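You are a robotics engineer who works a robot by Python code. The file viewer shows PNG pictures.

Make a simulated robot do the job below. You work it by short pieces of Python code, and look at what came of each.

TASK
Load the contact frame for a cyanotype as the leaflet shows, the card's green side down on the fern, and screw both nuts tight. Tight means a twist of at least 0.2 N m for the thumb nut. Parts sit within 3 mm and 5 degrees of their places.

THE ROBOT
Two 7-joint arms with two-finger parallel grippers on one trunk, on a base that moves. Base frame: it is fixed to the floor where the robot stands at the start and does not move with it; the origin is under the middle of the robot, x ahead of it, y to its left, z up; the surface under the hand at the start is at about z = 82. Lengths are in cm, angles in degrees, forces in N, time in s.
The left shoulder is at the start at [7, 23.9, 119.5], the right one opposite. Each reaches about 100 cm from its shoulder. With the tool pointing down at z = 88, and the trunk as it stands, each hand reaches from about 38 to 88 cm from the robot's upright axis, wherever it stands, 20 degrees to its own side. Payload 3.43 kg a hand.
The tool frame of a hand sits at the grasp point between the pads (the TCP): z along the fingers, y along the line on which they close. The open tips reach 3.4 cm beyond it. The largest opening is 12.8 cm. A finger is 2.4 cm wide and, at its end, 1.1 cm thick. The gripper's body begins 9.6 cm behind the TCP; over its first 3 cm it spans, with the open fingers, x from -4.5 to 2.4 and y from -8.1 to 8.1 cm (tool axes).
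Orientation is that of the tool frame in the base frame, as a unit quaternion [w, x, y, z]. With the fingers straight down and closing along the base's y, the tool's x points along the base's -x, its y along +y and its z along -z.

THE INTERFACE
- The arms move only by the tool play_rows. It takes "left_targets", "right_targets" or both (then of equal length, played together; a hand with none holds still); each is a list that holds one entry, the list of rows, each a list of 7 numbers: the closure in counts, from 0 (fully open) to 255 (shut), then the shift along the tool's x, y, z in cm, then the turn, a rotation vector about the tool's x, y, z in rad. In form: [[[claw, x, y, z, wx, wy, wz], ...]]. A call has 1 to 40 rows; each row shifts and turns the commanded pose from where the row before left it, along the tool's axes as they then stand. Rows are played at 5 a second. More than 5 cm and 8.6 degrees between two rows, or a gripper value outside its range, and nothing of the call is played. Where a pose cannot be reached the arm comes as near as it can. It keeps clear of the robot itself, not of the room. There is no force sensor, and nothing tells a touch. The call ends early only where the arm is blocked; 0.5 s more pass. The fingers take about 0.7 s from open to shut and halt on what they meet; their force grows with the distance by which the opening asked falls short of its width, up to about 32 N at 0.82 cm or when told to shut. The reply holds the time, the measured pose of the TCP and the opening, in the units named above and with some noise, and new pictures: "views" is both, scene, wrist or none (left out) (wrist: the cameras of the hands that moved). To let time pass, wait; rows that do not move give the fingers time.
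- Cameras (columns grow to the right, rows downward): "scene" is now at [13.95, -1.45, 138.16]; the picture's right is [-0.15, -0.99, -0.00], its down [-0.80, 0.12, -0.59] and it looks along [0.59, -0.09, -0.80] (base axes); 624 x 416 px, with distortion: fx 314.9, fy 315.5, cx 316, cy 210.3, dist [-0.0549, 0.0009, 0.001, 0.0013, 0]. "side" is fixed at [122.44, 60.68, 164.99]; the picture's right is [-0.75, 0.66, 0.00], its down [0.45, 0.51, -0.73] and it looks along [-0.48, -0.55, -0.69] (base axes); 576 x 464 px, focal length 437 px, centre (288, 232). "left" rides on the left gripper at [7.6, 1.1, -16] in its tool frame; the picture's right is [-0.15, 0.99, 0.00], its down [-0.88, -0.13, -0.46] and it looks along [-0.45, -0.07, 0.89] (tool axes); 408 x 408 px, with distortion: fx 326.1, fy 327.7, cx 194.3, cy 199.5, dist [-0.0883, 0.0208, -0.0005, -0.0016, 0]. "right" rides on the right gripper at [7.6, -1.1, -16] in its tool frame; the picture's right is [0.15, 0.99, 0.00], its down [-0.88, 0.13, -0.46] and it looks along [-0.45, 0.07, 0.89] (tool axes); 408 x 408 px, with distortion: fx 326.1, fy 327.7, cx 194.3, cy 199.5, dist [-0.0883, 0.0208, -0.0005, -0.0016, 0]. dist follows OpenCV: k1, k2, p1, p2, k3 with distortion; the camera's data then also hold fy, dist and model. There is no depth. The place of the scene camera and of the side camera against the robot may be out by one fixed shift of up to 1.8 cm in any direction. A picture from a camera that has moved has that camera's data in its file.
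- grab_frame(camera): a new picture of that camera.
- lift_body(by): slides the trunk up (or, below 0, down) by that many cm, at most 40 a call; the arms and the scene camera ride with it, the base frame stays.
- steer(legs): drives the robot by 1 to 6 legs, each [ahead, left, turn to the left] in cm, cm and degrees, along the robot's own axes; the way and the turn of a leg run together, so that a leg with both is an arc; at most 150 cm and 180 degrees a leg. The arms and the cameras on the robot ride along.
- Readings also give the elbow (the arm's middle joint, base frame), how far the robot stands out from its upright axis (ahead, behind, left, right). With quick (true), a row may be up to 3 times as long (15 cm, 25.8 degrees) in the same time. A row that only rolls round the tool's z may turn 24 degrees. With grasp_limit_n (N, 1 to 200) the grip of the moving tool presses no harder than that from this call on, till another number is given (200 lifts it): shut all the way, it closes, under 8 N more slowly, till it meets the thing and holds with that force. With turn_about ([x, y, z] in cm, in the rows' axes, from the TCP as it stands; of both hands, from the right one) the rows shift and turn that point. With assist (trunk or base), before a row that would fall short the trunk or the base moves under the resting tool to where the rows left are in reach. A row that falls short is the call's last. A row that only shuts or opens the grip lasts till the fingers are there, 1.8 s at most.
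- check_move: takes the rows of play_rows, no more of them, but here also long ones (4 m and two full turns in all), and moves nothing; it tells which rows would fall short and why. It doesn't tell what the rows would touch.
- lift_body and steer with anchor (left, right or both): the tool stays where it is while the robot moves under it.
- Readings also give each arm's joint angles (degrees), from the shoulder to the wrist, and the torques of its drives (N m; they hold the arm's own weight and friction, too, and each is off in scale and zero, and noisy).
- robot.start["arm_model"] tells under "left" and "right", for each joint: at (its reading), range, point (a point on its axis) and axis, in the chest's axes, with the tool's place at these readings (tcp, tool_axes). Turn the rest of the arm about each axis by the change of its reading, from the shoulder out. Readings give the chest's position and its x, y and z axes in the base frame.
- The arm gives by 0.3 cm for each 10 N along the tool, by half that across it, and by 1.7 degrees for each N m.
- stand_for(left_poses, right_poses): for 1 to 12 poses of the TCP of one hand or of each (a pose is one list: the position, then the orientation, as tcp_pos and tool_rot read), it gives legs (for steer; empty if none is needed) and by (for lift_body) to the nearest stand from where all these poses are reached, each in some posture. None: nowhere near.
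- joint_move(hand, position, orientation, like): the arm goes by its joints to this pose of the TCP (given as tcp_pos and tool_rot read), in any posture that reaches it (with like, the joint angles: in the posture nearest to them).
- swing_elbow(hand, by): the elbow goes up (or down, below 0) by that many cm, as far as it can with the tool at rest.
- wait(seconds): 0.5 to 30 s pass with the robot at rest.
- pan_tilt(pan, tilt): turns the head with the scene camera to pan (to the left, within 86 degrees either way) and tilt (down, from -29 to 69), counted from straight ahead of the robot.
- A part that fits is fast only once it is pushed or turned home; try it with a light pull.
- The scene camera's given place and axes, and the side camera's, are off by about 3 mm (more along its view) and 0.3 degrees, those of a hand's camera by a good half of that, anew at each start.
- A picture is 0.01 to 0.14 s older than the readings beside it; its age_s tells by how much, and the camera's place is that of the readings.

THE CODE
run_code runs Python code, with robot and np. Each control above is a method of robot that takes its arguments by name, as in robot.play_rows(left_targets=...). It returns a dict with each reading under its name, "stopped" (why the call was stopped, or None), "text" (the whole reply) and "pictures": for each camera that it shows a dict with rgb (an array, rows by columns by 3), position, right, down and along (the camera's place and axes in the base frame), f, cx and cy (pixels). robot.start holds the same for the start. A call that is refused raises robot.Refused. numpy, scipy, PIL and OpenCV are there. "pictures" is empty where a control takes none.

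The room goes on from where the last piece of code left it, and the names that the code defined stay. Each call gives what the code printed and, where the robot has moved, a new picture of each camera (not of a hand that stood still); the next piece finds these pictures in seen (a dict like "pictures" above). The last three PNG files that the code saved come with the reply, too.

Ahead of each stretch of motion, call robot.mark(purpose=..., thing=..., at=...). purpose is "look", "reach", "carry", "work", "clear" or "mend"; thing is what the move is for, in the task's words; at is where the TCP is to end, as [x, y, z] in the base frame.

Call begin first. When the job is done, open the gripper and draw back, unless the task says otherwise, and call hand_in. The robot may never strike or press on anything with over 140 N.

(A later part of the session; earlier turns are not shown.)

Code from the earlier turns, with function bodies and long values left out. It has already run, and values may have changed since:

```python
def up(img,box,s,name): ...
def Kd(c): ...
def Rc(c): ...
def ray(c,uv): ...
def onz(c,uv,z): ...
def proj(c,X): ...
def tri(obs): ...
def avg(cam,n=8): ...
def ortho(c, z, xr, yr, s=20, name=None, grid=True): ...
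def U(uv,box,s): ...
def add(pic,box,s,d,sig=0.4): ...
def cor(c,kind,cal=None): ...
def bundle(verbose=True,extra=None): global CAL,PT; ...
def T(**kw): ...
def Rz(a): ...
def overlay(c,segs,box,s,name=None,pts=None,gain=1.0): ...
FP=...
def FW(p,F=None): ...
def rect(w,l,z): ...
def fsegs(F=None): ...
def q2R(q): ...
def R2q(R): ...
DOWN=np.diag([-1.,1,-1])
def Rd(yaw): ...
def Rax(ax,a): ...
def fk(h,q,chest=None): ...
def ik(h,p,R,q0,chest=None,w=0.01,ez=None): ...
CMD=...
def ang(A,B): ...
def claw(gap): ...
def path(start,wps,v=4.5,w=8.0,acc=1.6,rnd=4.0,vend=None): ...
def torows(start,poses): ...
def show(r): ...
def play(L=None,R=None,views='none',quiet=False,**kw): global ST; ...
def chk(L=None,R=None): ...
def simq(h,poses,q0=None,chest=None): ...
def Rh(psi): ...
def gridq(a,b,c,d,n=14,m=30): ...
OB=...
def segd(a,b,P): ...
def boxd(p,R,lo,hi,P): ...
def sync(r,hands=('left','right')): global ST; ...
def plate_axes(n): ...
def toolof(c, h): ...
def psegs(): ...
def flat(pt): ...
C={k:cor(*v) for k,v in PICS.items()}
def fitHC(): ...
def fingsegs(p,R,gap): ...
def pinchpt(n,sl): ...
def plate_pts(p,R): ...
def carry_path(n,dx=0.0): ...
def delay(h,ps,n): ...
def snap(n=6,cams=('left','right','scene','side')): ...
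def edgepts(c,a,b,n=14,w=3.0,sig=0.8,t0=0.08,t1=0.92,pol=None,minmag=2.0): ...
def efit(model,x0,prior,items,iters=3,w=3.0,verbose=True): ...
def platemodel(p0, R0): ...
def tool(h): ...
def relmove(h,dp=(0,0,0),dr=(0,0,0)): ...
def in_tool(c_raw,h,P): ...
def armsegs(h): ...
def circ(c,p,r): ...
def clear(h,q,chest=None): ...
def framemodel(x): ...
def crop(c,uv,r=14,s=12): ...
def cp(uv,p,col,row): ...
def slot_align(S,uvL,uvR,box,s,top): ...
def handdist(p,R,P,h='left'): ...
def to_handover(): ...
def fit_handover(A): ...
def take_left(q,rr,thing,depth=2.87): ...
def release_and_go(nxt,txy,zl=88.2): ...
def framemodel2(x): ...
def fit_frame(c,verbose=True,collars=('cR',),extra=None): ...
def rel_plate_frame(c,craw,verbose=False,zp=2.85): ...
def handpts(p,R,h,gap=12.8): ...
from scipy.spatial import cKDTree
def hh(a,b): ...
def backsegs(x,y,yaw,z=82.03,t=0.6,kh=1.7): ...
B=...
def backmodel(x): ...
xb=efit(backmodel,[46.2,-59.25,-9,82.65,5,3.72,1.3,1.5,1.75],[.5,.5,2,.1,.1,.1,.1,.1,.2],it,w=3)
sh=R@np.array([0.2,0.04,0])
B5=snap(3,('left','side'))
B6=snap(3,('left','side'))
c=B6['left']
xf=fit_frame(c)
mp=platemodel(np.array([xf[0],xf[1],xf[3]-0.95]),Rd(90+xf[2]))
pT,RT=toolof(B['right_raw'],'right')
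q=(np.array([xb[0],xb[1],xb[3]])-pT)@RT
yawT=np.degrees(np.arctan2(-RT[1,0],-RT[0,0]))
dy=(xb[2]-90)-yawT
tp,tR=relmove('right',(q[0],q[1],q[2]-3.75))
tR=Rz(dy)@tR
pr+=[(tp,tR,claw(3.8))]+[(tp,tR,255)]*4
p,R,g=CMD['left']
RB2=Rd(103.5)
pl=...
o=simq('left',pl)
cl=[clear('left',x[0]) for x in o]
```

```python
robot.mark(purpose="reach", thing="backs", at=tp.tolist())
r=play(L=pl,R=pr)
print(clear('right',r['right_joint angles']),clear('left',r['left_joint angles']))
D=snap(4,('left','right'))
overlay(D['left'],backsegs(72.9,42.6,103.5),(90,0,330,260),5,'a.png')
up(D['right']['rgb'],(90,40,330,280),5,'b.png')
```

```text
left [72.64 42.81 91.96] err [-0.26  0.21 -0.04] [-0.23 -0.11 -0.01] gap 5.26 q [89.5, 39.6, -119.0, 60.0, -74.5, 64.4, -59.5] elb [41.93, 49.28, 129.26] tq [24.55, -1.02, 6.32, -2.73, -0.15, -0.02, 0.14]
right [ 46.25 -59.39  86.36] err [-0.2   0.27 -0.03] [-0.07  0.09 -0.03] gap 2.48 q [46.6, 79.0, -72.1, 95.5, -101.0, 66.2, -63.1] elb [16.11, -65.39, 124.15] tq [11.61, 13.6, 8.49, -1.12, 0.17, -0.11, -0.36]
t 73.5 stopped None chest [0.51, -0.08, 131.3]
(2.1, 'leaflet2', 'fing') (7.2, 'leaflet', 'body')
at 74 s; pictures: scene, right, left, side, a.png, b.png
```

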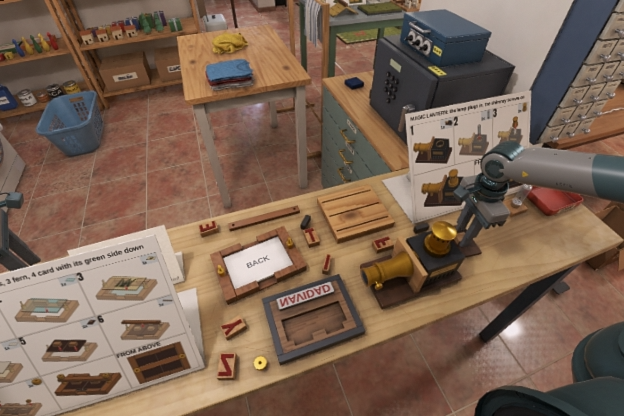

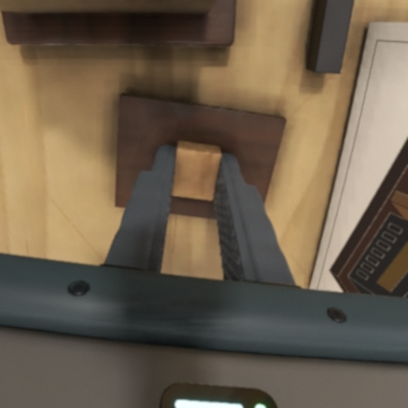

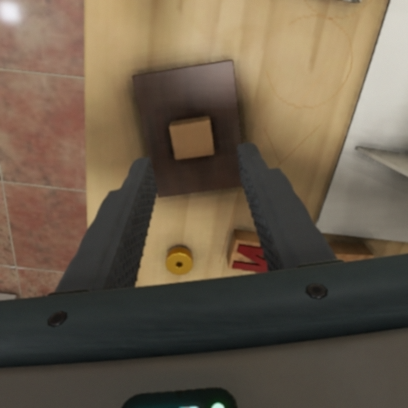

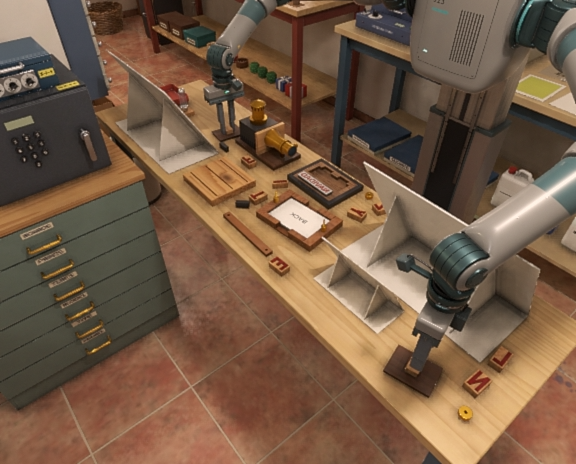

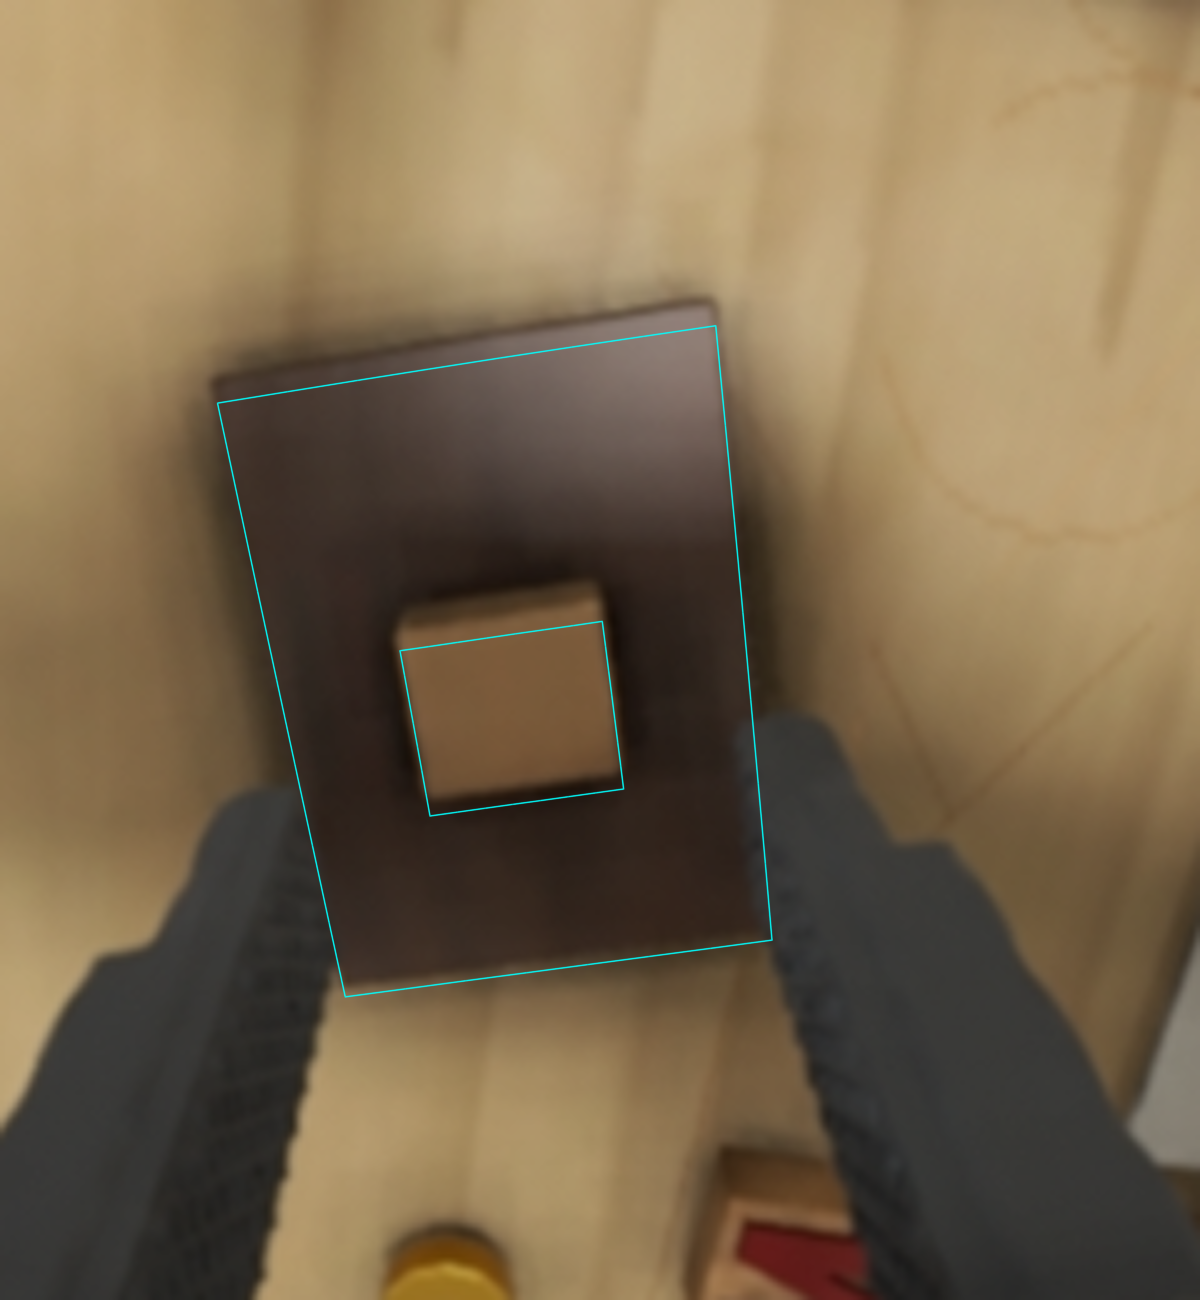

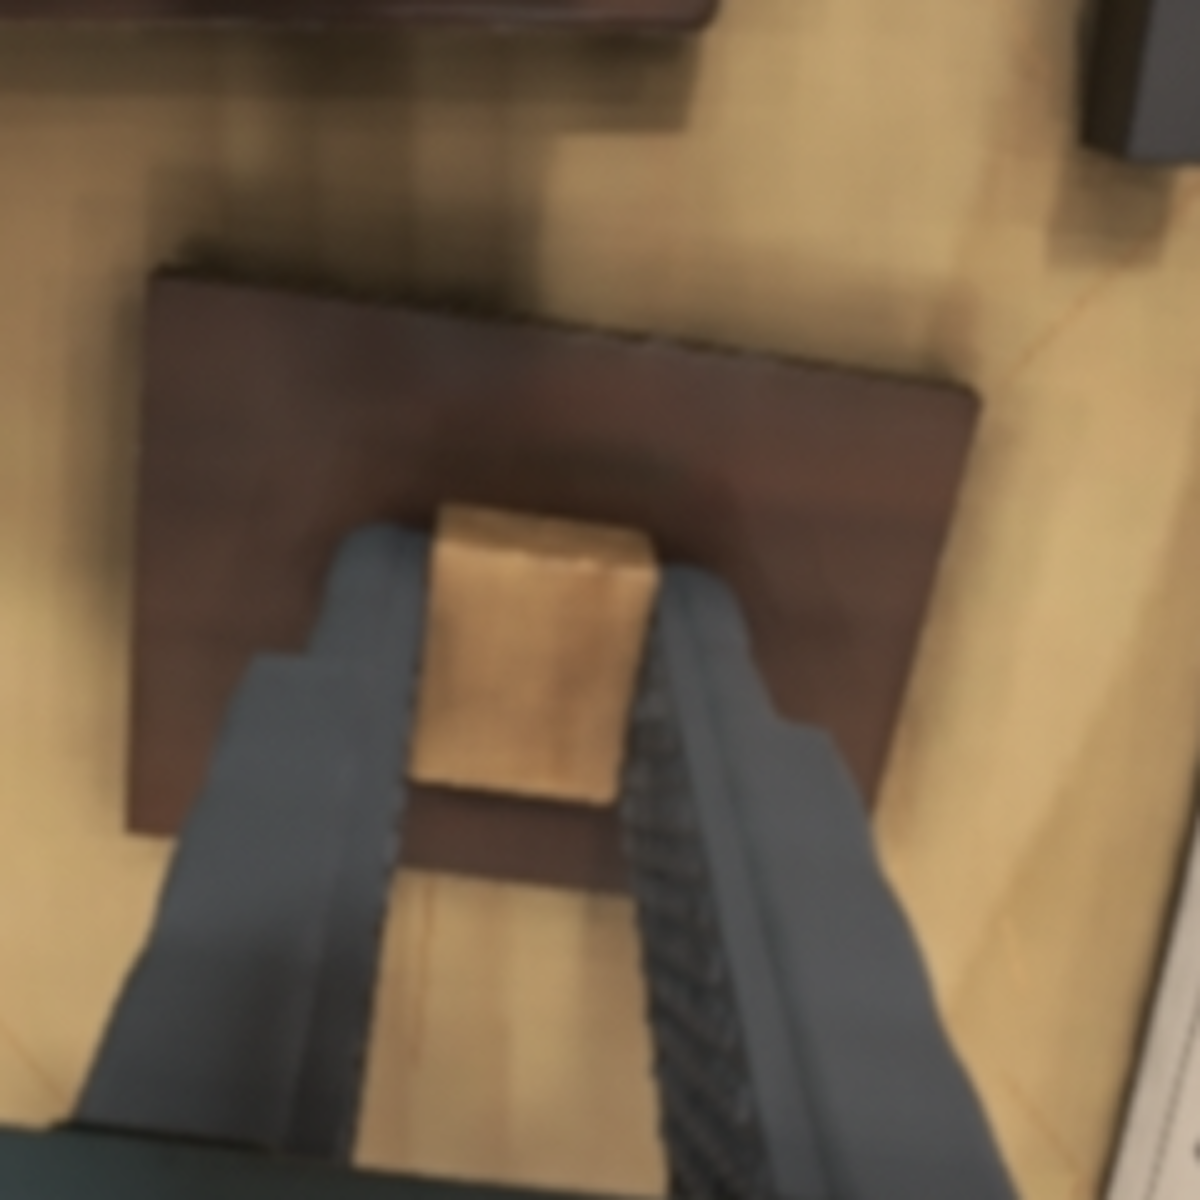

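```python
c=D['left']
it=[(c,'y+',dict(t1=.9,t0=.3)),(c,'y-',dict(t1=.7)),(c,'x+',dict(t0=.2,t1=.8)),(c,'x-',{}),(c,'kx+',dict(t0=.2,t1=.8,n=8)),(c,'ky+',dict(t0=.2,t1=.8,n=8)),(c,'ky-',dict(t0=.2,t1=.8,n=8))]
xb2=efit(backmodel,[72.95,42.35,103.5,82.65,5.02,3.75,1.3,1.5,1.8],[.5,.5,2,.1,.1,.1,.03,.03,.05],it,w=3); print(xb2.round(3))
overlay(c,list(backmodel(xb2).values()),(120,50,270,210),6,'a.png',gain=1.5)
up(c['rgb'],(150,230,210,290),14,'b.png')
pT,RT=toolof(D['left_raw'],'left'); q=(np.array([xb2[0],xb2[1],xb2[3]])-pT)@RT
yawT=np.degrees(np.arctan2(-RT[1,0],-RT[0,0])); dy=xb2[2]-yawT; print(q,dy)
tp,tR=relmove('left',(q[0],q[1],q[2]-3.75)); tR=Rz(dy)@tR
pl=path(CMD['left'],[(tp,tR,claw(4.2),1.5)]); pl+=[(tp,tR,claw(4.2))]+[(tp,tR,255)]*4
FP.update(x=59.37,y=-7.22,yaw=5.33)
b1=FW((0,-3.79,0)); RBP=Rd(FP['yaw']-90); print(b1)
p,R,g=CMD['right']
pr=path(CMD['right'],[(p+[0,0,2],R,255,1.5),([47.5,-59,107],R,255),([b1[0]-1,b1[1]-6,104],RBP),([b1[0],b1[1],96],RBP),([b1[0],b1[1],89.5],RBP,255,2.0)],rnd=5)
def backpts(p,R,sw=False):
    a,b=(5,3.75) if sw else (3.75,5)
    return np.array([p+R@np.array([x,y,4.35]) for x in np.linspace(-a,a,5) for y in np.linspace(-b,b,5)])
ALL=cKDTree(np.vstack(list(OB.values())))
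print([round(float(ALL.query(backpts(a[0],a[1]))[0].min()),1) for a in pr])
o=simq('right',pr); print([clear('right',x[0])[0] for x in o])
rc=chk(L=pl,R=pr)
```

```text
y+:12/-0.00/0.26 y-:6/-0.30/0.92 x+:14/-0.01/0.32 x-:14/-0.05/0.27 kx+:8/-0.06/0.16 ky+:8/-0.09/0.11 ky-:8/+0.06/0.07
[ 72.968  42.295 104.217  82.67    5.111   3.732   1.303   1.513   1.796]
[ 0.55163539 -0.1781081   9.36737051] 0.7231809999787657
[ 59.72206043 -10.99361278   0.        ]
[4.2, 4.8, 6.0, 4.4, 5.7, 6.4, 5.5, 4.0, 3.5, 3.5, 4.1, 6.8, 10.0, 12.3, 15.5, 18.9, 21.4, 19.5, 18.3, 17.7, 17.6, 17.5, 17.5]
[2.1, 2.8, 3.9, 5.8, 7.6, 8.6, 7.6, 5.2, 4.4, 4.1, 4.5, 7.5, 11.3, 13.8, 16.4, 15.5, 14.4, 12.6, 10.7, 10.2, 9.8, 8.9, 8.5]
every row is in reach
at 74 s; pictures: scene, side, a.png, b.png
```

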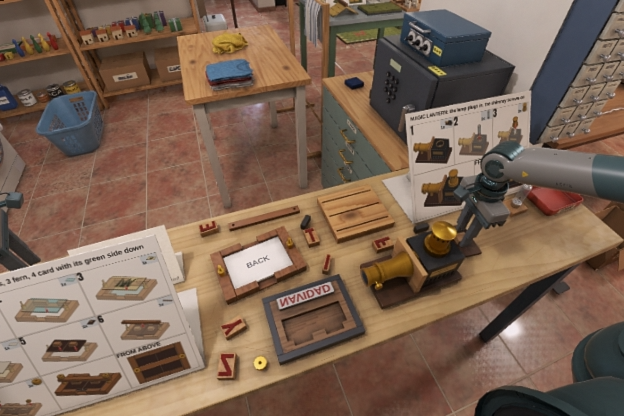

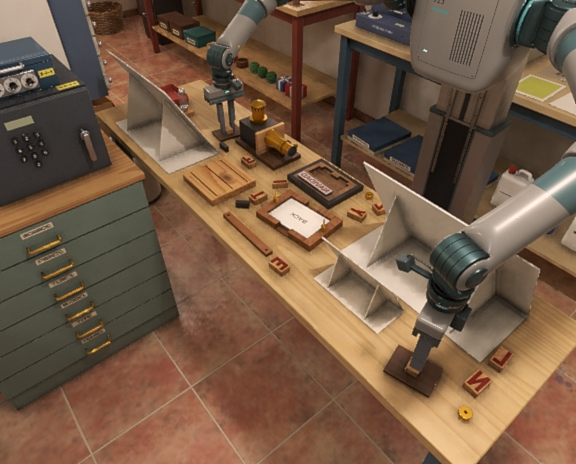

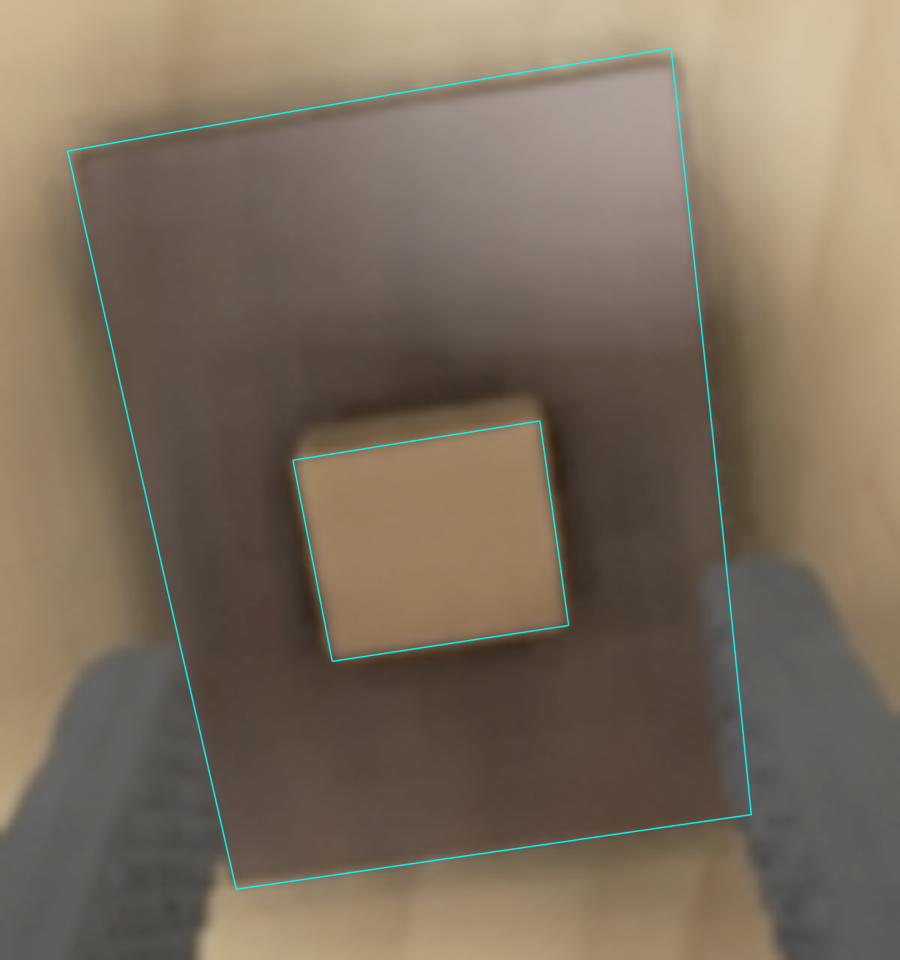

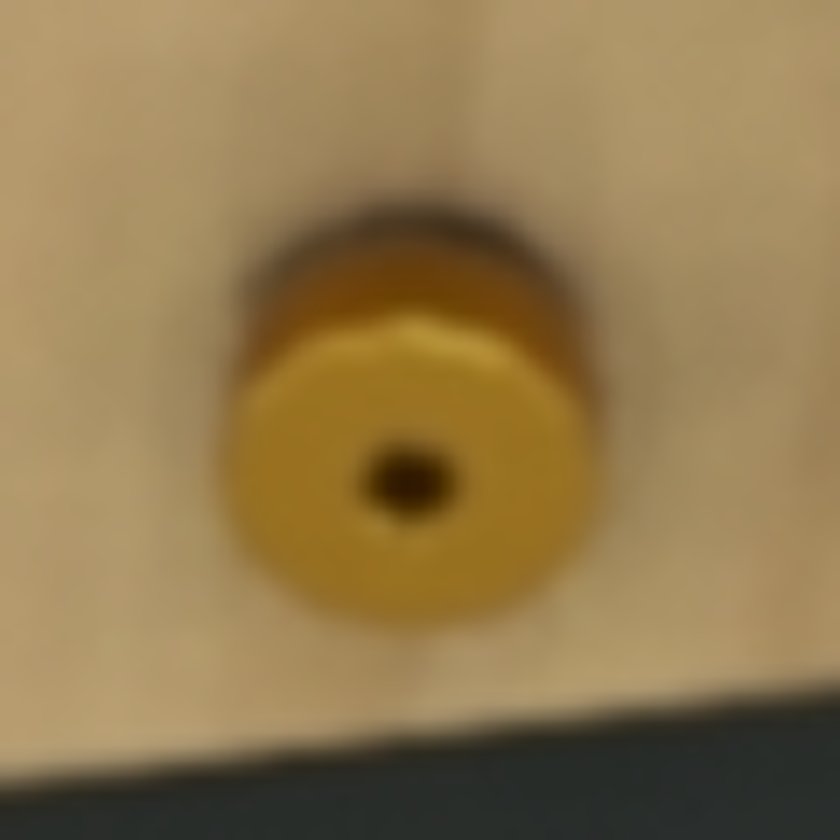

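```python
uv=U((409,482),(150,230),14)
for z in(83.15,83.25): print(onz(D['left'],uv,z).round(2))
print(tri([(D['left'],uv),(C['SD'],proj(C['SD'],[[72.6,54.65,82.7]])[0])]))
NUT2=onz(D['left'],uv,83.2)
robot.mark(purpose="carry", thing="first back", at=[b1[0],b1[1],88.0])
r=play(L=pl,R=pr)
print(clear('right',r['right_joint angles']),clear('left',r['left_joint angles']))
E=snap(5,('left','right','side'))
def back_in_tool(craw,h,q=(0,0,3.75),yaw=0):
    pT,RT=toolof(craw,h); P=pT+RT@np.array(q); return P,np.degrees(np.arctan2(-RT[1,0],-RT[0,0]))+yaw
P,yw=back_in_tool(E['right_raw'],'right',yaw=90)
overlay(E['right'],fsegs()+[(a,b,(255,0,0)) for a,b in backmodel([P[0],P[1],yw,P[2],5,3.73,1.3,1.5,1.8]).values()],(70,0,340,280),4.8,'a.png',gain=1.5)
up(E['right']['rgb'],(70,0,340,280),4.8,'b.png')
```

```text
[73.14 54.76 83.15]
[73.14 54.68 83.25]
(array([73.08085117, 54.6554087 , 83.3645467 ]), [array([0.6, 0.6]), array([-0.4,  0.1])])
left [73.18 42.15 86.32] err [-0.02  0.04 -0.06] [-0.23 -0.11 -0.42] gap 2.91 q [83.2, 36.0, -117.7, 53.1, -74.1, 61.3, -61.6] elb [43.01, 46.8, 125.72] tq [24.65, 1.52, 2.96, -4.04, -0.33, -0.13, 0.2]
right [ 59.34 -10.88  89.45] err [-0.38  0.11 -0.05] [-0.09  0.24  0.02] gap 2.48 q [62.9, 27.0, -78.1, 96.0, -114.0, 91.4, -29.1] elb [42.71, -40.64, 114.03] tq [25.89, -0.39, 10.01, 1.96, 0.17, -0.36, -0.35]
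t 79.4 stopped None chest [0.68, 0.1, 131.25]
(9.1, 'lantern', 'upper') (4.8, 'leaflet', 'fore')
at 79 s; pictures: scene, right, left, side, a.png, b.png
```

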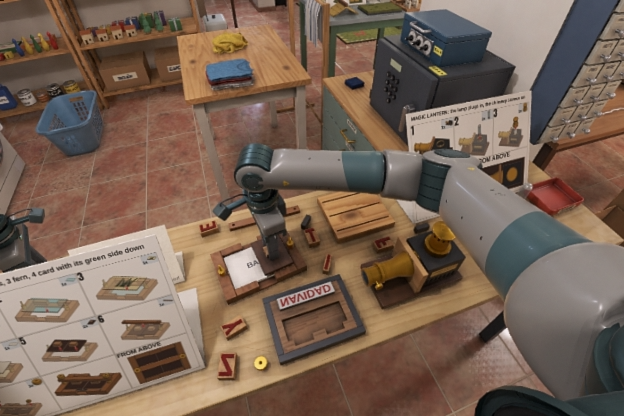

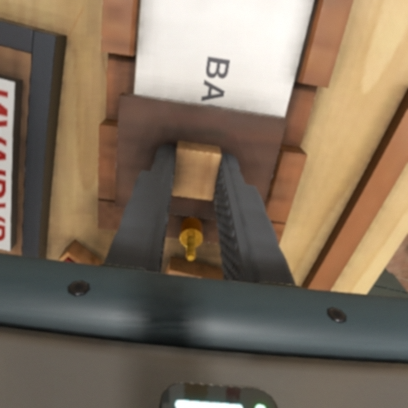

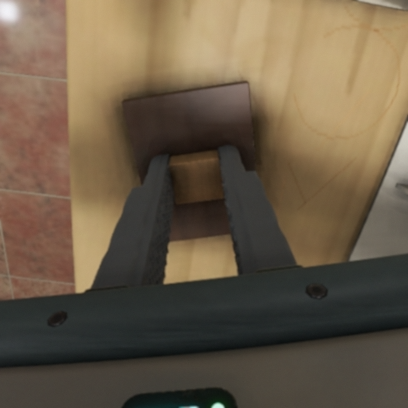

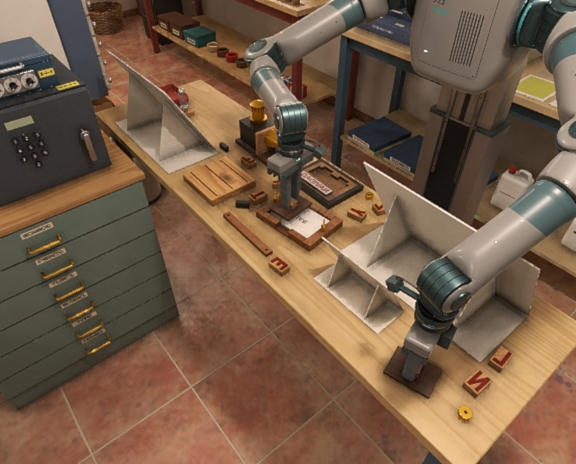

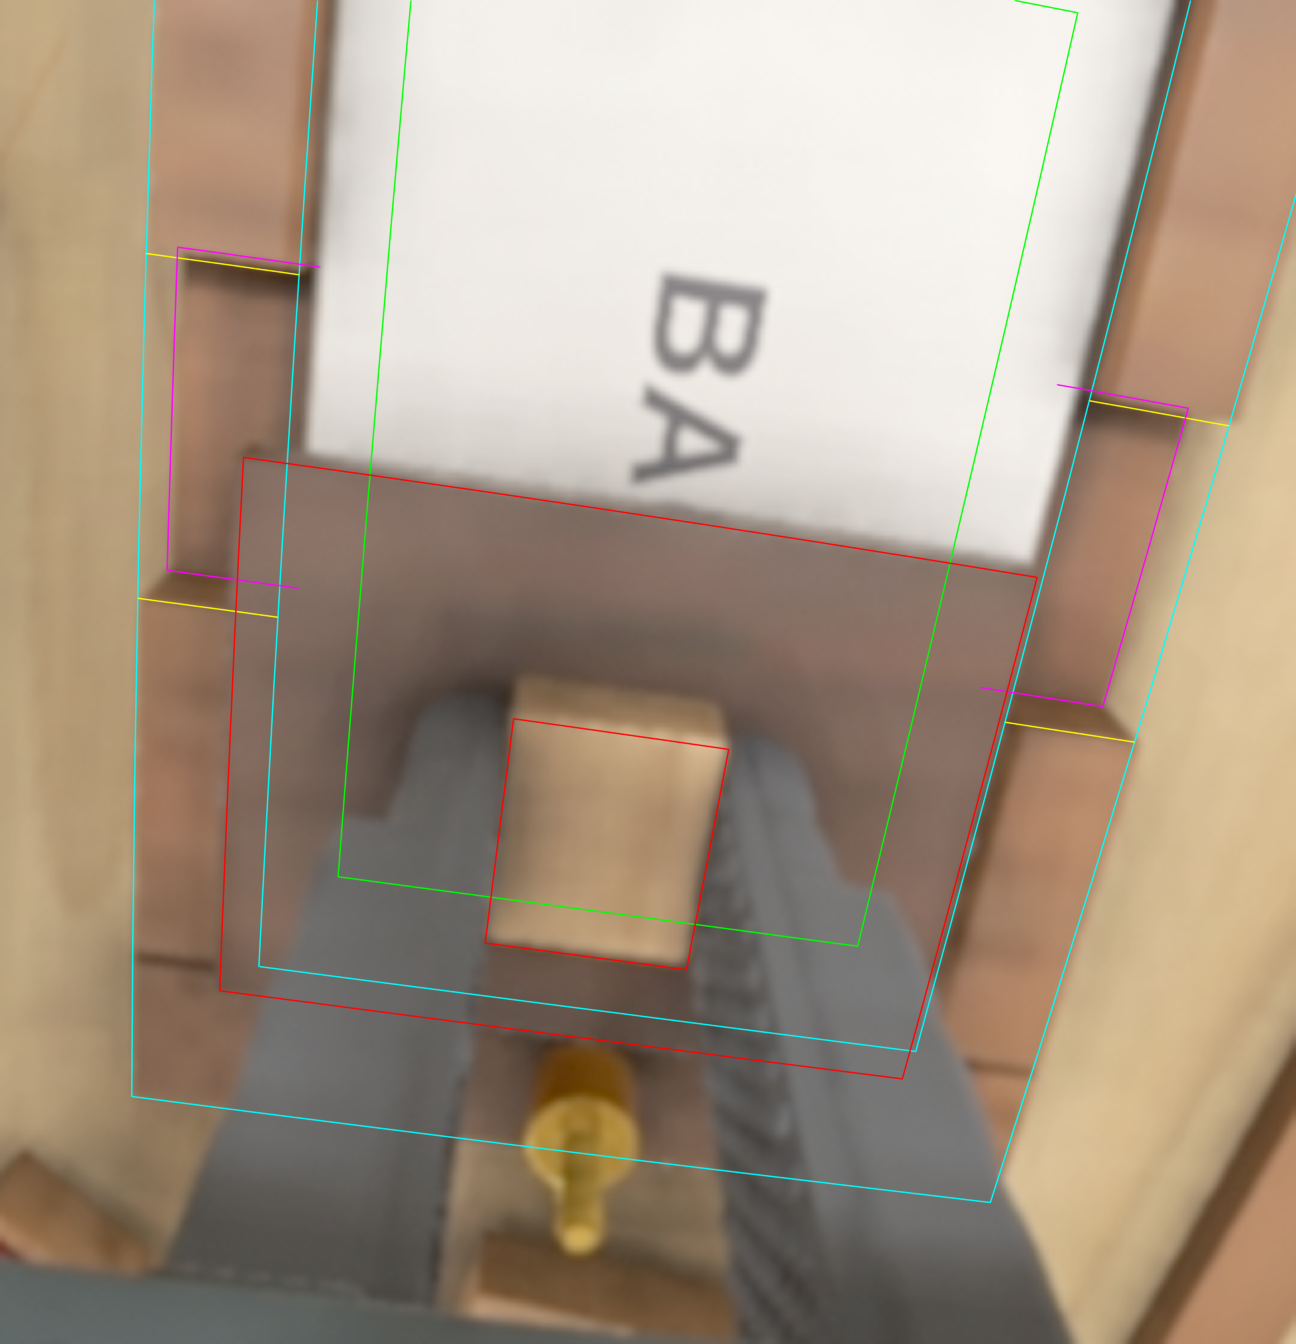

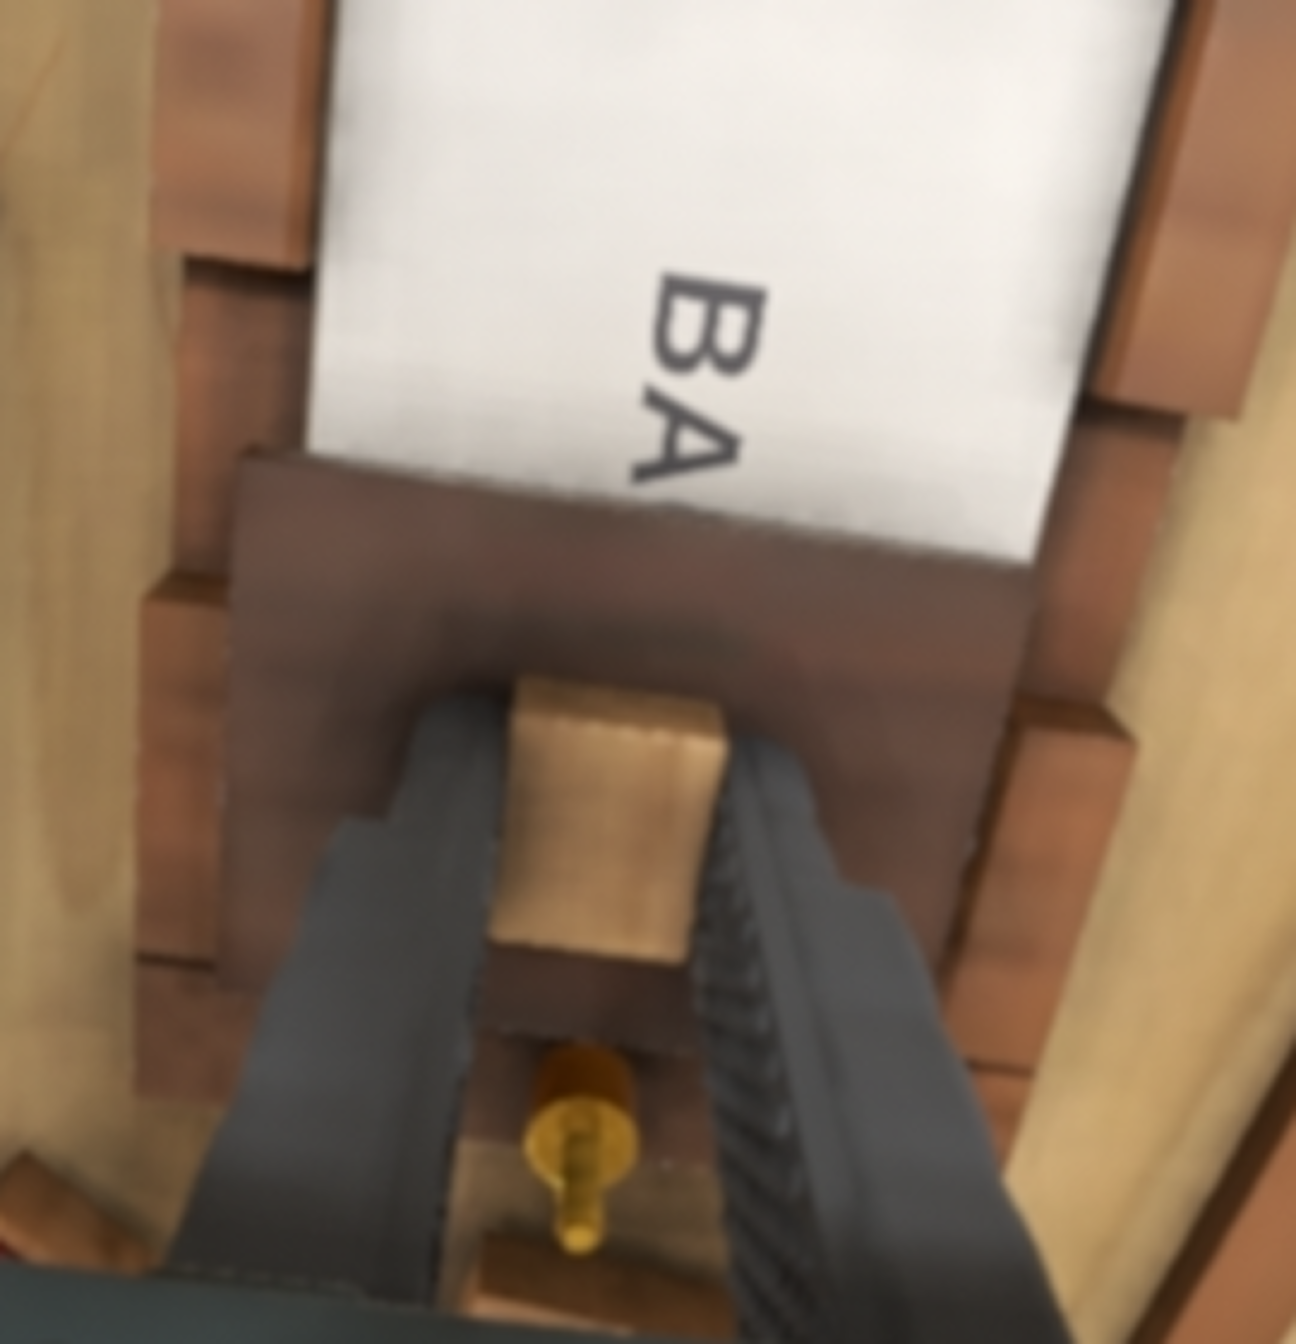

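```python
def framemodel3(x):
    d=framemodel2(x); F=dict(FP,x=x[0],y=x[1],yaw=x[2]); z=x[3]; nw=x[7]
    for nm,sx in(('N',-1),('F',1)):
        for n2,sy in(('R',-1),('L',1)):
            d['n'+nm+n2]=(FW((sx*5.4,sy*nw,z),F),FW((sx*7.0,sy*nw,z),F))
    return d
def fit_frame3(c,items,verbose=True):
    return efit(framemodel3,[FP['x'],FP['y'],FP['yaw'],84.5,7.04,10.25,0.82,2.2],[.5,.5,1,.2,.01,.05,.03,.1],items,verbose=verbose,iters=4)
def collar(c,k,idx=range(12),w=3.5): return [(c,k+str(i),dict(n=2,w=w,minmag=5)) for i in idx]
c=E['right']
it=[(c,'NL',dict(t0=.3)),(c,'FL',dict(t0=.3)),(c,'NR',{}),(c,'FR',dict(t0=.15))]+[(c,'n'+k,dict(n=5,t0=.45 if k=='NR' else .2,t1=.85,w=2)) for k in('NL','FL','NR','FR')]+collar(c,'cR')
xf=fit_frame3(c,it); print(xf.round(3))
def backtool(craw,h,yaw0):
    pT,RT=toolof(craw,h)
    def m(x):
        # dx,dy,dz(top face) in tool, yaw, half long, half short, knob dims, thickness
        Rb=RT@DOWN.T@Rz(yaw0+x[3]); P=pT+RT@np.array(x[:3]); W=lambda *p: P+Rb@np.array(p,float); d={'_c':(P,P+Rb[:,0])}
        for nm,(a,b) in zip(('y+','x-','y-','x+'),rect(x[4],x[5],0)): d[nm]=(W(*a),W(*b))
        for nm,(a,b) in zip(('by+','bx-','by-','bx+'),rect(x[4],x[5],-0.6)): d[nm]=(W(*a),W(*b))
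        for nm,(a,b) in zip(('ky+','kx-','ky-','kx+'),rect(x[6],x[7],x[8])): d[nm]=(W(*a),W(*b))
        return d
    return m
cD=D['right']; m=backtool(D['right_raw'],'right',90)
it=[(cD,'by+',dict(t1=.45)),(cD,'x+',dict(t0=.2)),(cD,'x-',{}),(cD,'y-',dict(t0=.42,t1=.6,n=6)),(cD,'ky-',dict(t0=.2,t1=.8,n=6)),(cD,'ky+',dict(t0=.2,t1=.8,n=6,w=1.5))]
x1=efit(m,[0,0,3.75,0,5,3.73,1.3,1.5,1.8],[.3,.3,.1,1,.1,.1,.03,.03,.05],it); print(x1.round(3))
overlay(cD,[v for k,v in m(x1).items() if k!='_c'],(100,70,300,240),6,'a.png',gain=1.5)
mE=backtool(E['right_raw'],'right',90); M=mE(x1); P=M['_c'][0]; dv=M['_c'][1]-P
F=dict(FP,x=xf[0],y=xf[1],yaw=xf[2])
print('back centre in frame',(Rz(-xf[2])@(P-[xf[0],xf[1],0])).round(3),'yaw',np.degrees(np.arctan2(dv[1],dv[0]))-xf[2],'top above rim',P[2]-xf[3])
overlay(c,[(a,b,(255,0,0)) for k,(a,b) in M.items() if k!='_c']+list(framemodel3(xf).values()),(70,0,340,280),4.8,'b.png',gain=1.5);
```

```text
NL:5/-0.23/0.05 FL:11/+0.08/0.11 NR:14/-0.09/0.15 FR:14/+0.10/0.11 nNL:5/+0.04/0.14 nFL:5/+0.18/0.33 nNR:5/-0.10/0.24 nFR:4/+0.02/0.13 cR0:2/+0.05/0.05 cR1:2/-0.15/0.05 cR2:2/+0.10/0.00 cR3:2/+0.15/0.05 cR4:2/+0.10/0.00 cR5:2/+0.25/0.05 cR6:2/-0.20/0.00 cR7:2/-0.10/0.00 cR8:2/-0.59/0.10 cR9:1/+2.11/0.00 cR10:2/+1.21/1.50 cR11:2/-0.09/0.00
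[59.418 -7.15   5.258 84.635  6.991 10.25   0.819  2.209]
by+:14/+0.06/0.20 x+:14/+0.01/0.24 x-:14/+0.00/0.12 y-:6/-0.02/0.05 ky-:6/+0.01/0.07 ky+:2/-0.18/0.00
[ 0.046 -0.011  3.729  0.172  5.063  3.779  1.3    1.525  1.704]
back centre in frame [-0.468 -3.624 85.801] yaw 0.1944689700406963 top above rim 1.1650341668954525
at 79 s; pictures: a.png, b.png
```

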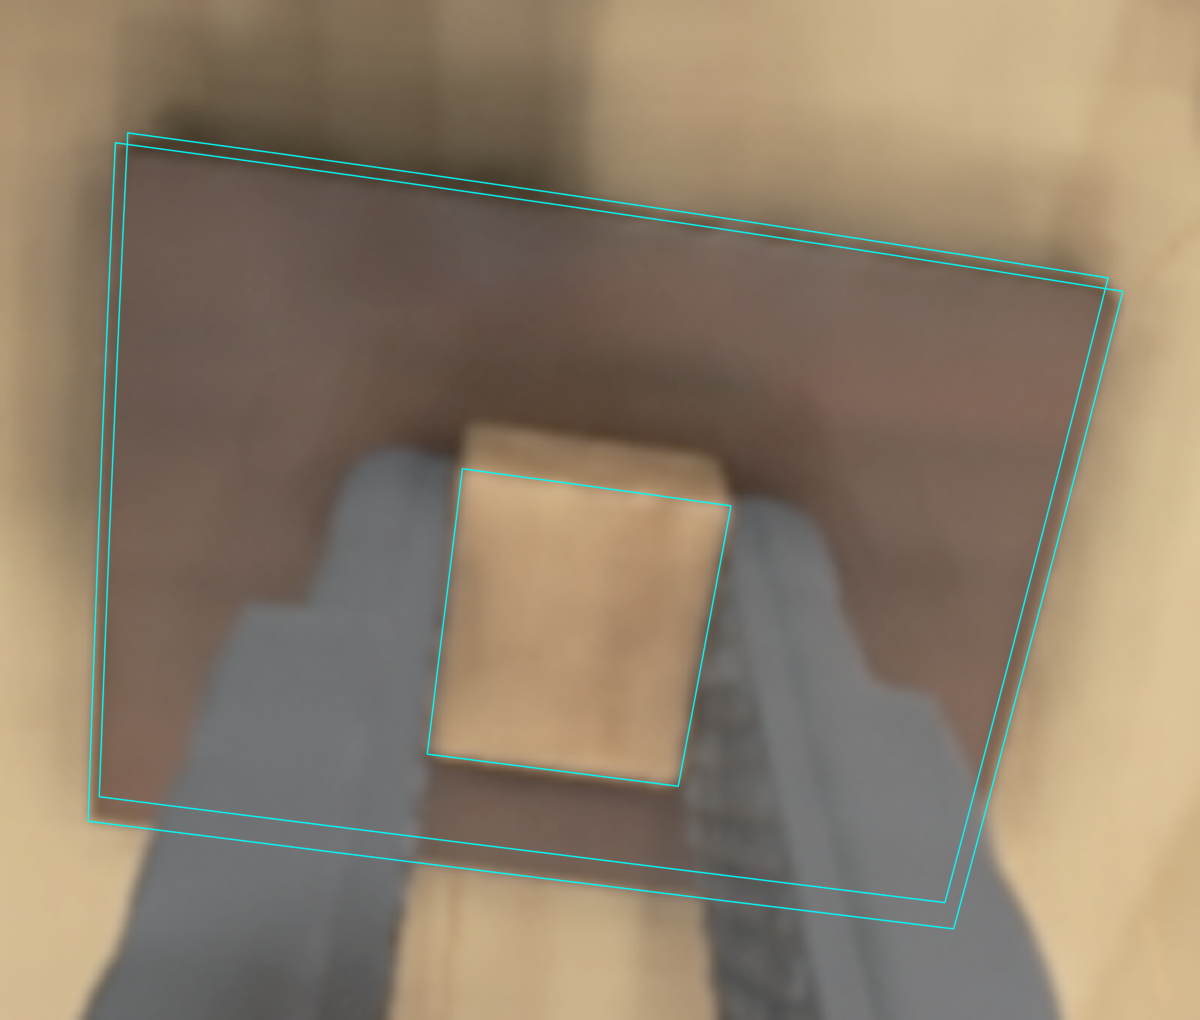

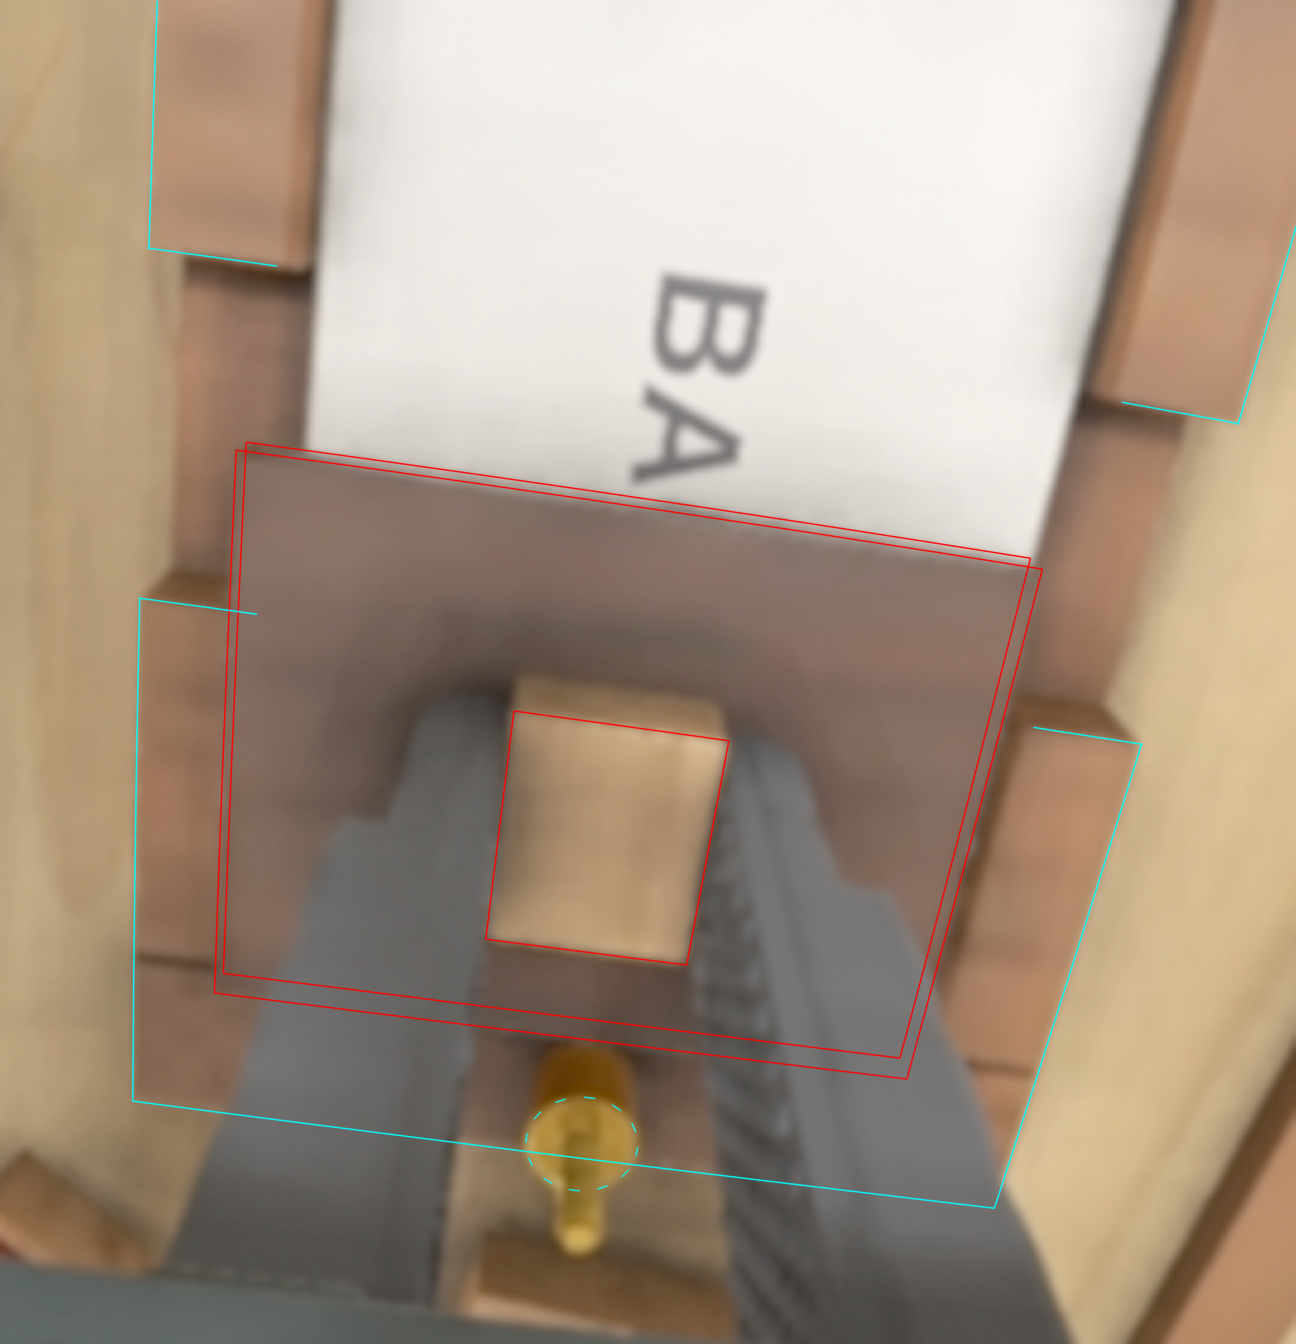

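```python
x1[0]=0.0; x1[5]=3.73
def frame_items_R(c): return [(c,'NL',dict(t0=.3)),(c,'FL',dict(t0=.3)),(c,'NR',{}),(c,'FR',dict(t0=.15))]+[(c,'n'+k,dict(n=5,t0=.45 if k=='NR' else .2,t1=.85,w=2)) for k in('NL','FL','NR','FR')]+collar(c,'cR',[0,1,2,3,4,5,6,7,11])
def rel_back(S,h,xin,yaw0,items,box):
    c=S[h]; xf=fit_frame3(c,items(c),False)
    M=backtool(S[h+'_raw'],h,yaw0)(xin); P=M['_c'][0]; dv=M['_c'][1]-P
    q=Rz(-xf[2])@(P-[xf[0],xf[1],0]); dy=np.degrees(np.arctan2(dv[1],dv[0]))-xf[2]
    print('frame',xf.round(2),'back in frame',q[:2].round(3),'yaw',round(dy,2),'top above rim',round(P[2]-xf[3],2))
    overlay(c,[(a,b,(255,0,0)) for k,(a,b) in M.items() if k[0] in 'xy']+list(framemodel3(xf).values()),box,4.6,'a.png',gain=1.5)
    up(c['rgb'],box,4.6,'b.png')
    return q,dy,xf
p,R,g=CMD['right']; tp=p+Rz(5.3)@np.array([0.47,0.0,-0.3]); tR=Rz(-0.15)@R
r=play(R=path(CMD['right'],[(tp,tR,255,0.4)]))
E2=snap(4,('right',))
q,dy,xf=rel_back(E2,'right',x1,90,frame_items_R,(70,0,340,280))
```

```text
left [73.18 42.15 86.32] err [-0.02  0.04 -0.06] [-0.23 -0.11 -0.42] gap 2.91 q [83.3, 36.0, -117.7, 53.2, -74.2, 61.3, -61.6] elb [43.01, 46.8, 125.72] tq [25.26, 2.31, 5.2, -4.39, -0.04, -0.07, -0.1]
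right [ 59.79 -10.87  89.23] err [-0.4   0.08  0.03] [-0.09  0.24  0.17] gap 2.48 q [63.0, 26.6, -78.2, 94.7, -114.0, 91.0, -29.9] elb [42.73, -40.13, 113.84] tq [26.54, -1.22, 9.72, 1.4, 0.06, -0.37, -0.39]
t 80.1 stopped None chest [0.69, 0.1, 131.25]
frame [59.41 -7.14  5.28 84.41  7.04 10.25  0.82  2.15] back in frame [ 0.029 -3.627] yaw 0.24 top above rim 1.04
at 80 s; pictures: scene, right, side, a.png, b.png
```

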